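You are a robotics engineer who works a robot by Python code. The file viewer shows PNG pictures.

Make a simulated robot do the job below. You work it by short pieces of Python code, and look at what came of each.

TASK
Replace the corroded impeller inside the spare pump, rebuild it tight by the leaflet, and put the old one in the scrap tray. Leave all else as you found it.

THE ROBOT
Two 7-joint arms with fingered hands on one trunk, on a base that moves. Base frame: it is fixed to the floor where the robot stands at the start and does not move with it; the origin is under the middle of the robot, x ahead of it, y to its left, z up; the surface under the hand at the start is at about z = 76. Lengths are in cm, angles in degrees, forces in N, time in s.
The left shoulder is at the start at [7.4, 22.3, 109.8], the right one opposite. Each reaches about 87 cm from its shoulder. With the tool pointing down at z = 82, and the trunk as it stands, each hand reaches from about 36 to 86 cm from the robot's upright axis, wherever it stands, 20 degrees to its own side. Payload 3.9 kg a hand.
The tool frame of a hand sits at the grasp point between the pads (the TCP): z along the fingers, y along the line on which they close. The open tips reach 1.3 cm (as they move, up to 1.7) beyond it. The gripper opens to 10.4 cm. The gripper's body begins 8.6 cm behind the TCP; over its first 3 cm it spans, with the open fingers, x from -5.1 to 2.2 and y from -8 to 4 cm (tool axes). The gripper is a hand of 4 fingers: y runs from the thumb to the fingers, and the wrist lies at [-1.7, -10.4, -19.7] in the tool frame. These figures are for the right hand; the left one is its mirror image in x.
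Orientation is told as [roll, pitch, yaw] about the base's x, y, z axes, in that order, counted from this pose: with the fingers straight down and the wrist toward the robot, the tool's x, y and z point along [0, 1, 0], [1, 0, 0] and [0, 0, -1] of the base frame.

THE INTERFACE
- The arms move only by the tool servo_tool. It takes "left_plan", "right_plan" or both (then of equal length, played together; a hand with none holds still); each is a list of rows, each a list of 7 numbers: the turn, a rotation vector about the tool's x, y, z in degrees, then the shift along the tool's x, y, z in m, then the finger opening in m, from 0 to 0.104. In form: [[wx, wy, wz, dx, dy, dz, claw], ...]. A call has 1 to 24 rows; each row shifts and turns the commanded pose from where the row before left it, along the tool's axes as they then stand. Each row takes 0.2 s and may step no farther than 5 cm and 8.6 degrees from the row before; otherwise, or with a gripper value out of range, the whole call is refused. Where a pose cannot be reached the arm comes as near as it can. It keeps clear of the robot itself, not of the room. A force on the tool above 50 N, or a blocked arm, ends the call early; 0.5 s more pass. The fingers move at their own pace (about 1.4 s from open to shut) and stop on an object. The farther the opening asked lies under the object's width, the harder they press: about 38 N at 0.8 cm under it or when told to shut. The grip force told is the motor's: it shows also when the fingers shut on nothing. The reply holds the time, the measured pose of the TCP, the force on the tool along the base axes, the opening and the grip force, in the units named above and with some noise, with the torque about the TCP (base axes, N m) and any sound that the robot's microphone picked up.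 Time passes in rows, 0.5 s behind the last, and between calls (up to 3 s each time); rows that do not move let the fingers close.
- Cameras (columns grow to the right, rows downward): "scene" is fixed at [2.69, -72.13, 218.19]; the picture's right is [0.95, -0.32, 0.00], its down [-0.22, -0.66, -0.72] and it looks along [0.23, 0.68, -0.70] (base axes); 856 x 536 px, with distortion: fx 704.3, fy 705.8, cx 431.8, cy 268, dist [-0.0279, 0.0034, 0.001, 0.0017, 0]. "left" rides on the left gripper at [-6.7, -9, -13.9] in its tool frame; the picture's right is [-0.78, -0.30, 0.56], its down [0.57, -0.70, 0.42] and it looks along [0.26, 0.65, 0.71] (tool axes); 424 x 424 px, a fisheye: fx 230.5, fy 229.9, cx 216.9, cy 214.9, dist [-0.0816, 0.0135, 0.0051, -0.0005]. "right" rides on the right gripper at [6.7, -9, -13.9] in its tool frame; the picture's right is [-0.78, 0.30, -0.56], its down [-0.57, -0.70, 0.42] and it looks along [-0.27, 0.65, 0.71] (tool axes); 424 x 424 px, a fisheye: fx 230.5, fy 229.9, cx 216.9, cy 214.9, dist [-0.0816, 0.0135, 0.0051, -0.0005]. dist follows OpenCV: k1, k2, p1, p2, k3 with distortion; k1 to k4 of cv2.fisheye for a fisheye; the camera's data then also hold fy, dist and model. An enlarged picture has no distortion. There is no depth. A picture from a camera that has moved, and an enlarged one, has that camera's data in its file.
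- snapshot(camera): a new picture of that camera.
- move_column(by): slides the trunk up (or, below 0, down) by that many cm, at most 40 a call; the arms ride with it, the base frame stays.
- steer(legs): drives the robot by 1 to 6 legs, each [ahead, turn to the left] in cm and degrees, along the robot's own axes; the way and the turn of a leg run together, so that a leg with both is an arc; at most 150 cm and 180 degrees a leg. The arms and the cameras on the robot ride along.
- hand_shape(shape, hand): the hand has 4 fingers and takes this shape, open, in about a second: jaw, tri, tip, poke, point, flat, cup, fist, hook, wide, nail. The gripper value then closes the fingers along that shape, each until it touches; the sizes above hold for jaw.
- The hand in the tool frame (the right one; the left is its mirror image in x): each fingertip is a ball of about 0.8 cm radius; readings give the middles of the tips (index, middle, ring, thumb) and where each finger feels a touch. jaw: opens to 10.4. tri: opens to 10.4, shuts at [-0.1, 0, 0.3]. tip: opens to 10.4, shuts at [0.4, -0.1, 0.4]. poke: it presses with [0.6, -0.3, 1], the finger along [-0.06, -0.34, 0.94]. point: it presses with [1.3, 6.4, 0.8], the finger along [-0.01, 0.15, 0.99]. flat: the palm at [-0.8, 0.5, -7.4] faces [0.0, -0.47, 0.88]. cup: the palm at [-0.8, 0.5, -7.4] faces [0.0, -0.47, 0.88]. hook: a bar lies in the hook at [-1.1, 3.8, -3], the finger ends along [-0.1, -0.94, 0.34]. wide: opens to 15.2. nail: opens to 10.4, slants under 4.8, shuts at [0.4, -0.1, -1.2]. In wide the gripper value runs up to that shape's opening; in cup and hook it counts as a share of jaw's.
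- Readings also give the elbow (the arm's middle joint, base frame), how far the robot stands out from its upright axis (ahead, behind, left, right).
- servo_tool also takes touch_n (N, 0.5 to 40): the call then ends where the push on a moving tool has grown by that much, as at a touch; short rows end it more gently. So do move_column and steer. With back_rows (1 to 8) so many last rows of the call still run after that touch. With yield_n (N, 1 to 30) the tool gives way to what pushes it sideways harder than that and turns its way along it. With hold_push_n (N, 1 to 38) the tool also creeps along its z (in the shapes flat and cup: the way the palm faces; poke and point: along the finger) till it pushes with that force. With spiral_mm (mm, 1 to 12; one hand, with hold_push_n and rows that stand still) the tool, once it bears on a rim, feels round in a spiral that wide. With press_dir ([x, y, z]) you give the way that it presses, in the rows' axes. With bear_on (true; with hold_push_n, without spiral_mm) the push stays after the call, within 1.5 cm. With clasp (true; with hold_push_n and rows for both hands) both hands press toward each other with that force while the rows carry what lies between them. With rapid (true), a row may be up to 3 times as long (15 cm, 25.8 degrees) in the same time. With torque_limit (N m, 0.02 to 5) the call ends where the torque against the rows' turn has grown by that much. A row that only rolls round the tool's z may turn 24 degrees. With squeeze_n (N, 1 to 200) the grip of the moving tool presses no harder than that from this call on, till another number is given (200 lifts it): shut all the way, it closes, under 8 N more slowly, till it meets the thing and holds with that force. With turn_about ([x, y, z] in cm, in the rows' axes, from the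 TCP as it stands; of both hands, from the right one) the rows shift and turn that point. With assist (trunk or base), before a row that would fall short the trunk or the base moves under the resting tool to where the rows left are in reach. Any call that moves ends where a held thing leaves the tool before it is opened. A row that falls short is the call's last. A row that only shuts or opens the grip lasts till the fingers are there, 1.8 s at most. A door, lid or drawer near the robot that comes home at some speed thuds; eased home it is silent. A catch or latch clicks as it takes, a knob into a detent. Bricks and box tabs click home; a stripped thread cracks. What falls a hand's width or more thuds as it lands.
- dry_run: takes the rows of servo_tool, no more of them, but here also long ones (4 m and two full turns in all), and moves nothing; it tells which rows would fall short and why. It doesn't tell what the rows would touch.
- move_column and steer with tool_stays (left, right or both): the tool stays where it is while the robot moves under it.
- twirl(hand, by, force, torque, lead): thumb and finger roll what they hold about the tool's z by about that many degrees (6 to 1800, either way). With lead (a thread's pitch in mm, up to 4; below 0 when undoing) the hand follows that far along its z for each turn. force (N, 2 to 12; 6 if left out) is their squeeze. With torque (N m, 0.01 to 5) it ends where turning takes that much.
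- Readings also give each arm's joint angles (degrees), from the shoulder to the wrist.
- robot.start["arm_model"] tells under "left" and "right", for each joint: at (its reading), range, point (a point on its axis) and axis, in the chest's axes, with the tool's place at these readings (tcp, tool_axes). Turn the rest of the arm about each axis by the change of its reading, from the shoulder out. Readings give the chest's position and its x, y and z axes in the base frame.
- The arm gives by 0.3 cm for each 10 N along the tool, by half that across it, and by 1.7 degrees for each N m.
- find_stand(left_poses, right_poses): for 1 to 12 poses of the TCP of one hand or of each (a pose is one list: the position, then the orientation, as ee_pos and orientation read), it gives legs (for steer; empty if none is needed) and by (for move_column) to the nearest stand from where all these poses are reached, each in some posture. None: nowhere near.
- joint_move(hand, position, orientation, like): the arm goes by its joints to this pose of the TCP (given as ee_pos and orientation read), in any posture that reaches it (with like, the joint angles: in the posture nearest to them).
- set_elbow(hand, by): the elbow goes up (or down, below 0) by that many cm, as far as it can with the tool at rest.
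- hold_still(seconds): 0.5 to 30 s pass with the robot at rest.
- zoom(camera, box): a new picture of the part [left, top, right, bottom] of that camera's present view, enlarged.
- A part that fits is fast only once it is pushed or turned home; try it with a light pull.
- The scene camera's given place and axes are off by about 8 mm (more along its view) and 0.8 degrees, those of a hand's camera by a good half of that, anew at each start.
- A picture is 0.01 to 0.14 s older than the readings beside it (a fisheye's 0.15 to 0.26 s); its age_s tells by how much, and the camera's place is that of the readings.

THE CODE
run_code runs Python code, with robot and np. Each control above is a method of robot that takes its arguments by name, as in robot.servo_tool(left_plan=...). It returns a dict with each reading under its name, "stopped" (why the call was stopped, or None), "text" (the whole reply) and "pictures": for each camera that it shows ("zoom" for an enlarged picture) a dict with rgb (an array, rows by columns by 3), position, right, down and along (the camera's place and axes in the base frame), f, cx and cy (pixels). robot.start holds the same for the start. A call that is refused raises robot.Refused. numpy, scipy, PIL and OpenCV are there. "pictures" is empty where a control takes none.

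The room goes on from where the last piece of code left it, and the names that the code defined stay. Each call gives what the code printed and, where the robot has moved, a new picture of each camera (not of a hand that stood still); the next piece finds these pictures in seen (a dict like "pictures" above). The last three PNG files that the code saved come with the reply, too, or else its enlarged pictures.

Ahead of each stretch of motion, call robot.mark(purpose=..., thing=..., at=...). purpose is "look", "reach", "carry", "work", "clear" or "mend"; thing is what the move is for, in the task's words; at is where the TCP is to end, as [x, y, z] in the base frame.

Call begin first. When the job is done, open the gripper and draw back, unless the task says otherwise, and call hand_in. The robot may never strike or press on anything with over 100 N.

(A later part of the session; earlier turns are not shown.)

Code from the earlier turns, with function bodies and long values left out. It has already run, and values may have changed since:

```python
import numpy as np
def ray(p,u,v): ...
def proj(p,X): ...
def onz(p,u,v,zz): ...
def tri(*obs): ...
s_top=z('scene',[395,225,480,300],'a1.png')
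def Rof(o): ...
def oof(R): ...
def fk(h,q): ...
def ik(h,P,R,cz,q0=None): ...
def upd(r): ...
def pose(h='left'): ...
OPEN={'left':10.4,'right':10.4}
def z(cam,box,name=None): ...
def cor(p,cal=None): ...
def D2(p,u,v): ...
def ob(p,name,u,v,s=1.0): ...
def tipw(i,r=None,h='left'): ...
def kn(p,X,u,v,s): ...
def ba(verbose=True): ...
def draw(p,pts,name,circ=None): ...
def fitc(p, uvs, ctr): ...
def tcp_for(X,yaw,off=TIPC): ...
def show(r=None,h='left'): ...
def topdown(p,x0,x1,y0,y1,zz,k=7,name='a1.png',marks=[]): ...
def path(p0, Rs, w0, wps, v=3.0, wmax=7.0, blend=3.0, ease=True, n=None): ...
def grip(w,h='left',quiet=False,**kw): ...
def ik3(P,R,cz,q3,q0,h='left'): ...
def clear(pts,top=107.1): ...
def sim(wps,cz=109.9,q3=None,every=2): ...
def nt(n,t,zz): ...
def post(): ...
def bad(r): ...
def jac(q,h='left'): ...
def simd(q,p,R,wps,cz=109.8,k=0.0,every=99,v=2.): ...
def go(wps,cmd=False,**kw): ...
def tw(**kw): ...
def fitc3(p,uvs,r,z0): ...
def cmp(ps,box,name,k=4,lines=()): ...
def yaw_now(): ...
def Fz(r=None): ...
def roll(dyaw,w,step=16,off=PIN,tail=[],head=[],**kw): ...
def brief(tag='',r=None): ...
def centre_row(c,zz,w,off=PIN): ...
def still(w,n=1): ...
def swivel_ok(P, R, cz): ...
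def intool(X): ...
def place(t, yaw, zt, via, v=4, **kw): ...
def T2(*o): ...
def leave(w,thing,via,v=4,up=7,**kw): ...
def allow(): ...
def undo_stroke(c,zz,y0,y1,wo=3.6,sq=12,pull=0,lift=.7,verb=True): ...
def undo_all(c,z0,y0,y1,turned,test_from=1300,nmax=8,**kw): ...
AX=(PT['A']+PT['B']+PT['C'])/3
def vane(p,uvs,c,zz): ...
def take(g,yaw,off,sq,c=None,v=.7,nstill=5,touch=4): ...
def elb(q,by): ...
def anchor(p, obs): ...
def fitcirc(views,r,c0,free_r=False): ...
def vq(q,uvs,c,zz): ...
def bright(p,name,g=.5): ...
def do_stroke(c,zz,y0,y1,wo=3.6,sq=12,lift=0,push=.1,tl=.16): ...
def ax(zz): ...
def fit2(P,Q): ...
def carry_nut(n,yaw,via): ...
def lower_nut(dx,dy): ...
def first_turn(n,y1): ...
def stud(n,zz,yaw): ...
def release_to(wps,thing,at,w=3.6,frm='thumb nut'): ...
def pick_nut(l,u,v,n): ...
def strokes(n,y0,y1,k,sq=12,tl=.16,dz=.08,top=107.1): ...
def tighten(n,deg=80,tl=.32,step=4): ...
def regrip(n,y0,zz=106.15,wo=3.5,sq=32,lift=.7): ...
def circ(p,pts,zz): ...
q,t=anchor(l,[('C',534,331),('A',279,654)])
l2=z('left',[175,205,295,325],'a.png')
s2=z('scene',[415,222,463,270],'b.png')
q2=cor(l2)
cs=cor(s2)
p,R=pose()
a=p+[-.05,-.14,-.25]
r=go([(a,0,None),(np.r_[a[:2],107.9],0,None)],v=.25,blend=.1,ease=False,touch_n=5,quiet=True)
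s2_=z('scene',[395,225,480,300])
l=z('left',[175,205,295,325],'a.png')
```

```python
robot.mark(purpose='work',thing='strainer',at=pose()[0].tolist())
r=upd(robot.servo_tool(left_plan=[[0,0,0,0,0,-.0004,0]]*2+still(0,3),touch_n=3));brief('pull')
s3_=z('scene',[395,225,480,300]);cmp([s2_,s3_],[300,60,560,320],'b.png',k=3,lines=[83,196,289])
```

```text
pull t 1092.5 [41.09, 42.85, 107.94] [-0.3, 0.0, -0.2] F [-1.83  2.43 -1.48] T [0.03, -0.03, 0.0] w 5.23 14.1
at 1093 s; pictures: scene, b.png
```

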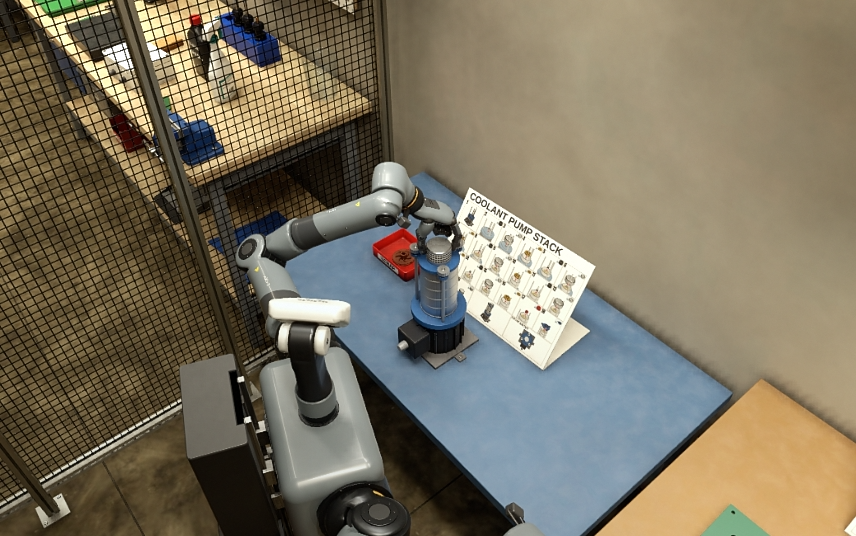

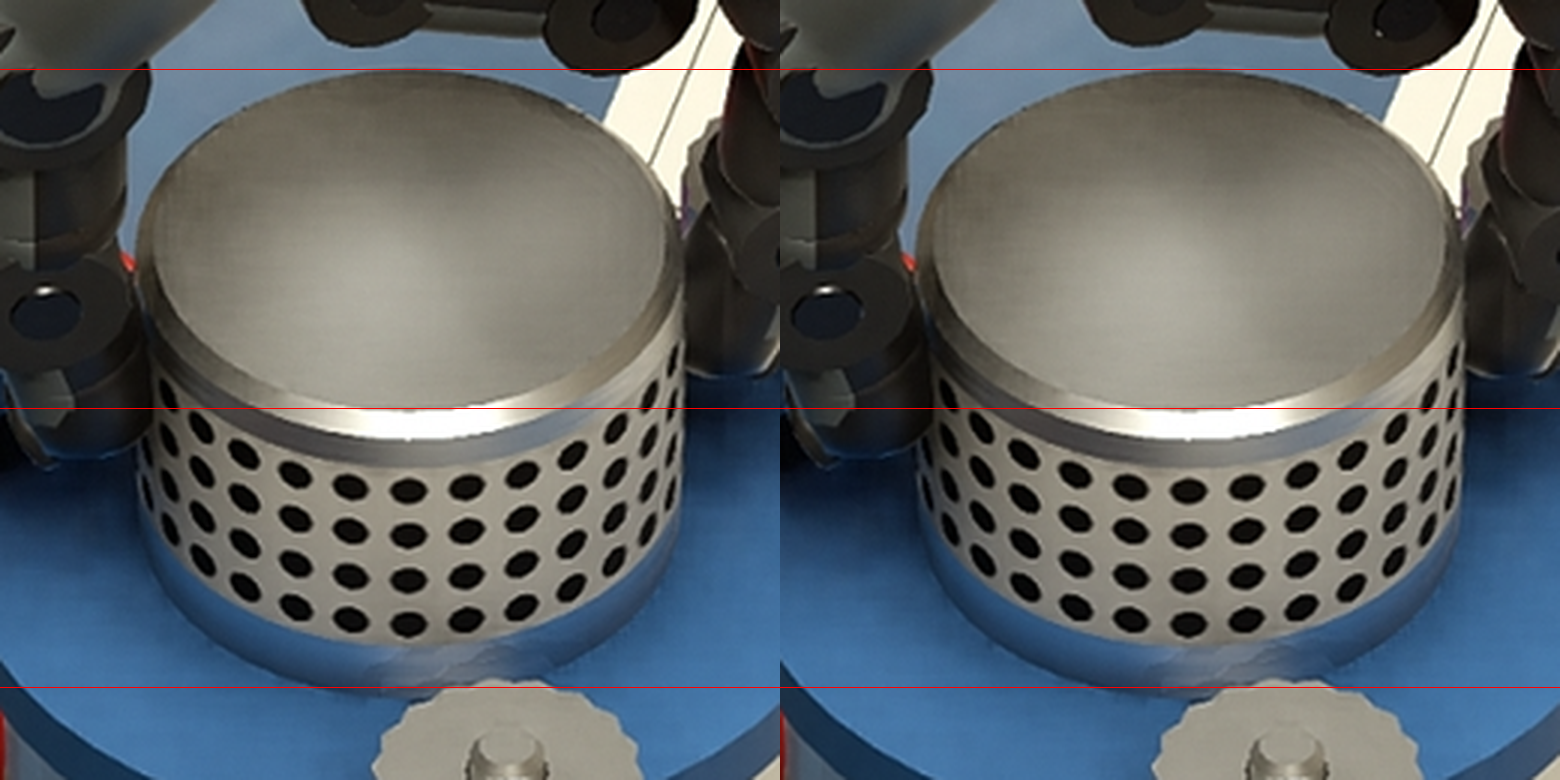

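```python
p,R=pose();robot.mark(purpose='clear',thing='strainer',at=[26,54,116])
r=upd(robot.servo_tool(left_plan=still(7.8,3)));OPEN['left']=7.8;brief('open')
r=go([(p+[0,0,3.5],0,7.8),(p+[0,0,7.5],0,9),(np.array([26,54,116.]),20,10.4)],v=3,blend=3,quiet=True);brief('park');post()
s2_=z('scene',[395,225,480,300]);cmp([s_top,s2_],[180,60,680,460],'a.png',k=2,lines=[81,193,289])
sF=z('scene',[250,170,650,420],'b.png');lF=z('left',[220,90,400,270],'c.png')
```

```text
open t 1094.1 [41.0, 42.82, 108.09] [-0.3, -0.1, -0.2] F [-0.63  0.64 -0.27] T [0.01, -0.01, -0.01] w 7.84 0.1   
park t 1096.8 [25.97, 54.0, 116.13] [-0.2, 0.1, 19.5] F [ 0.2  0.2 -0.2] T [0.0, 0.0, -0.02] w 9.68 0.1   
   q [-43.3, 69.3, 95.6, 123.9, 95.0, -107.0, 22.6] el [-5.14, 49.23, 107.37] chest 110.2
at 1100 s; pictures: scene, left, a.png, b.png, c.png
```

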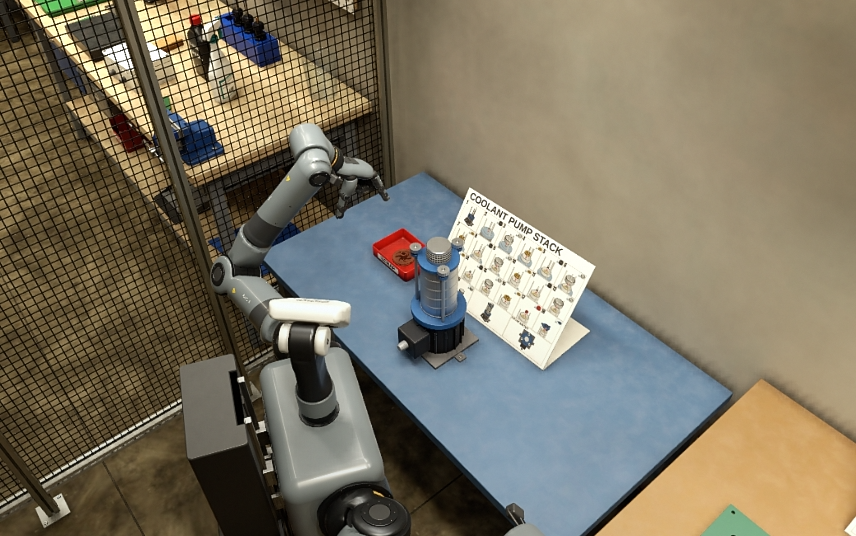

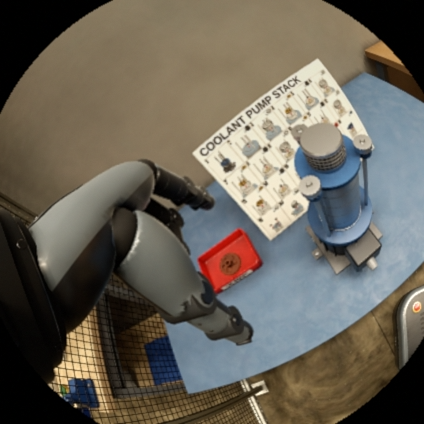

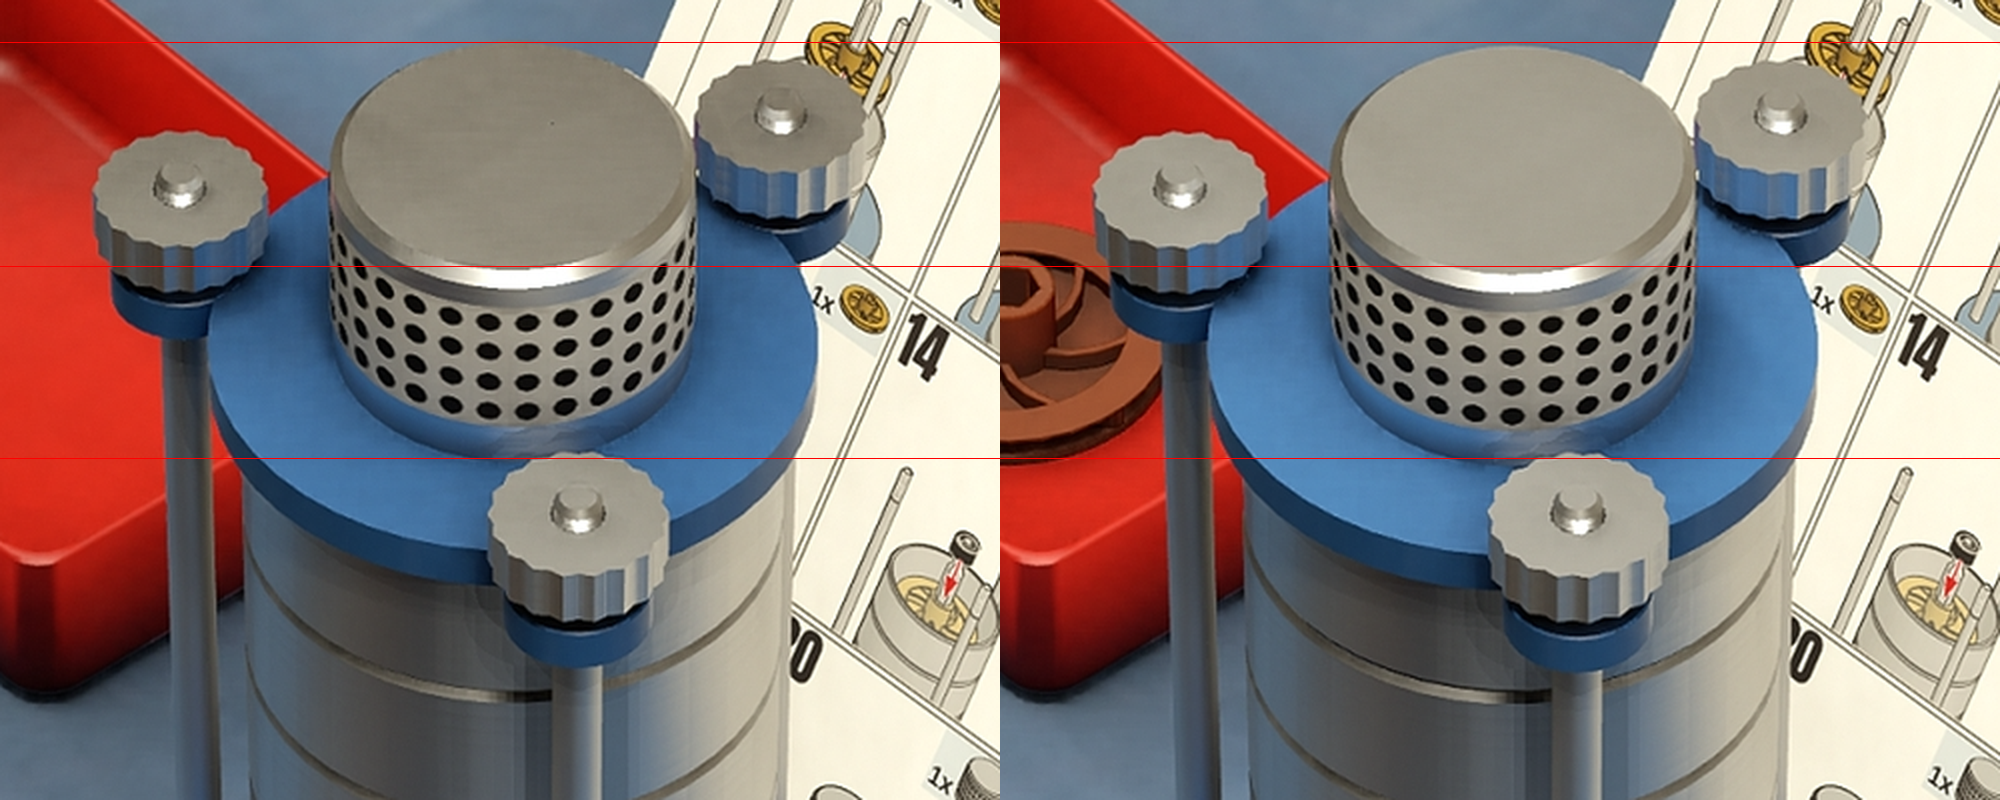

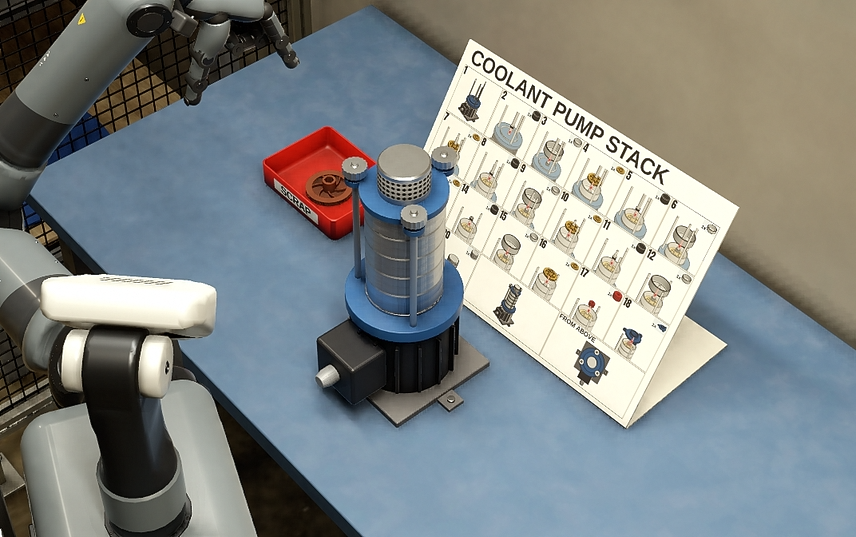

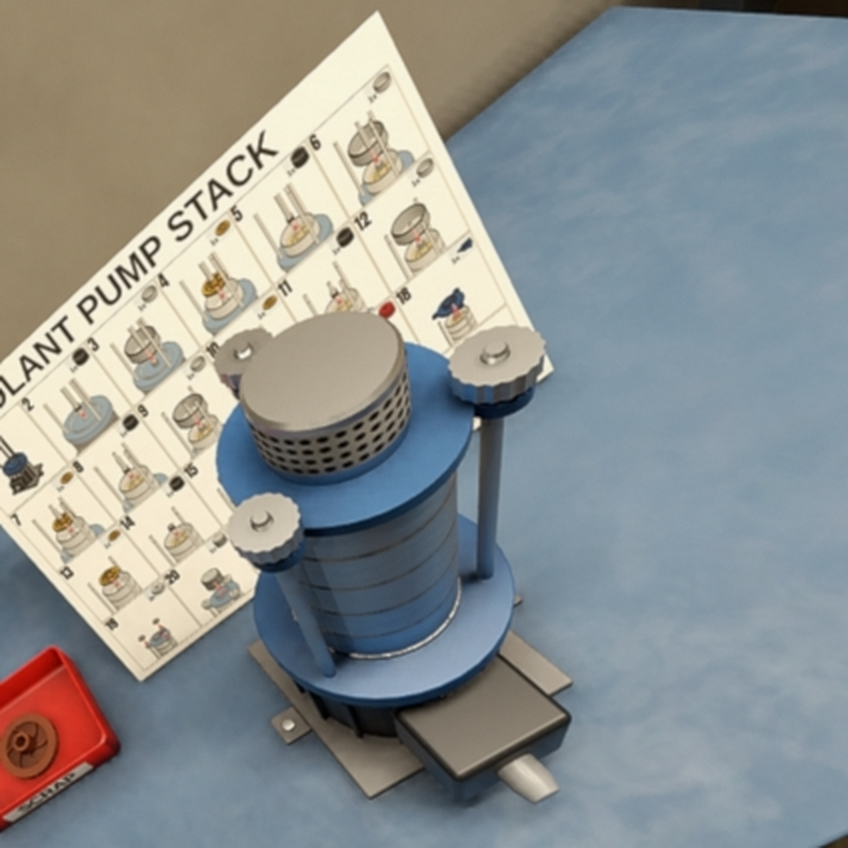

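```python
s0=robot.start['pictures']['scene'];s1_=robot.snapshot(camera='scene')['pictures']['scene']
cmp([s0,s1_],[240,150,760,536],'a.png',k=2)
```

```text
at 1102 s; pictures: none, as the robot has not moved
```

```python
import os
cmp([s0,s1_],[240,150,760,536],'final_cmp.png',k=2);print(os.path.abspath('final_cmp.png'))
```

```text
/workdir/runs/start0/final_cmp.png
at 1102 s; pictures: none, as the robot has not moved
```

View /workdir/runs/start0/final_cmp.png

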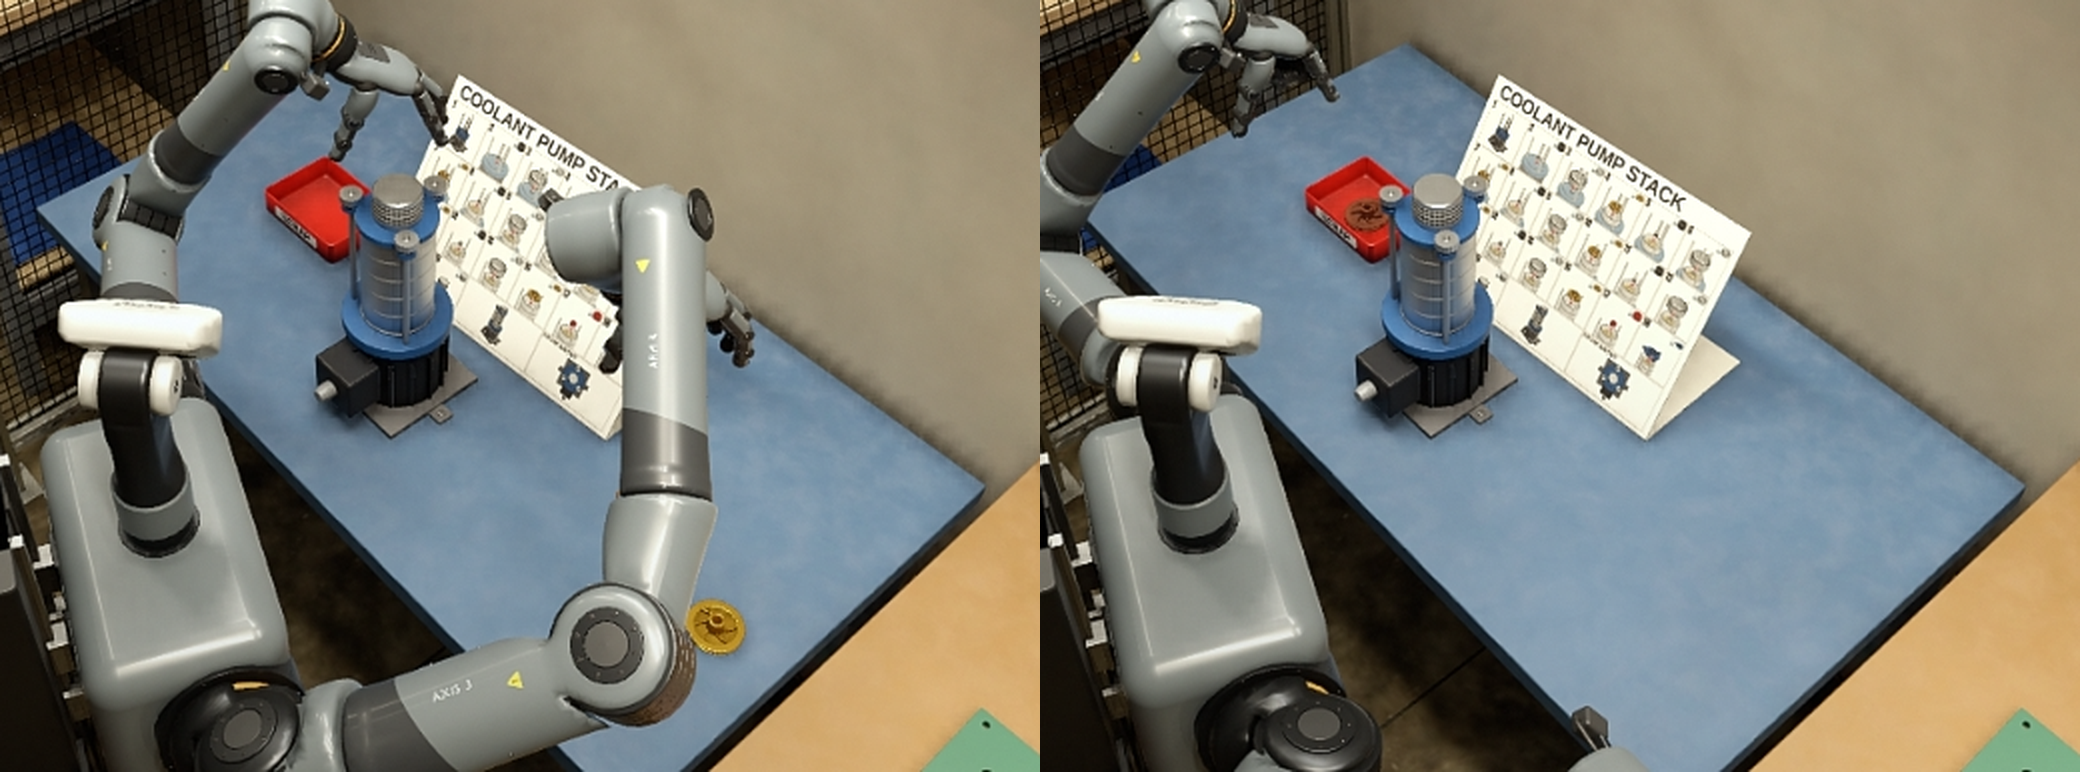

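Request:
hand_in()

```text
Handed in.
```

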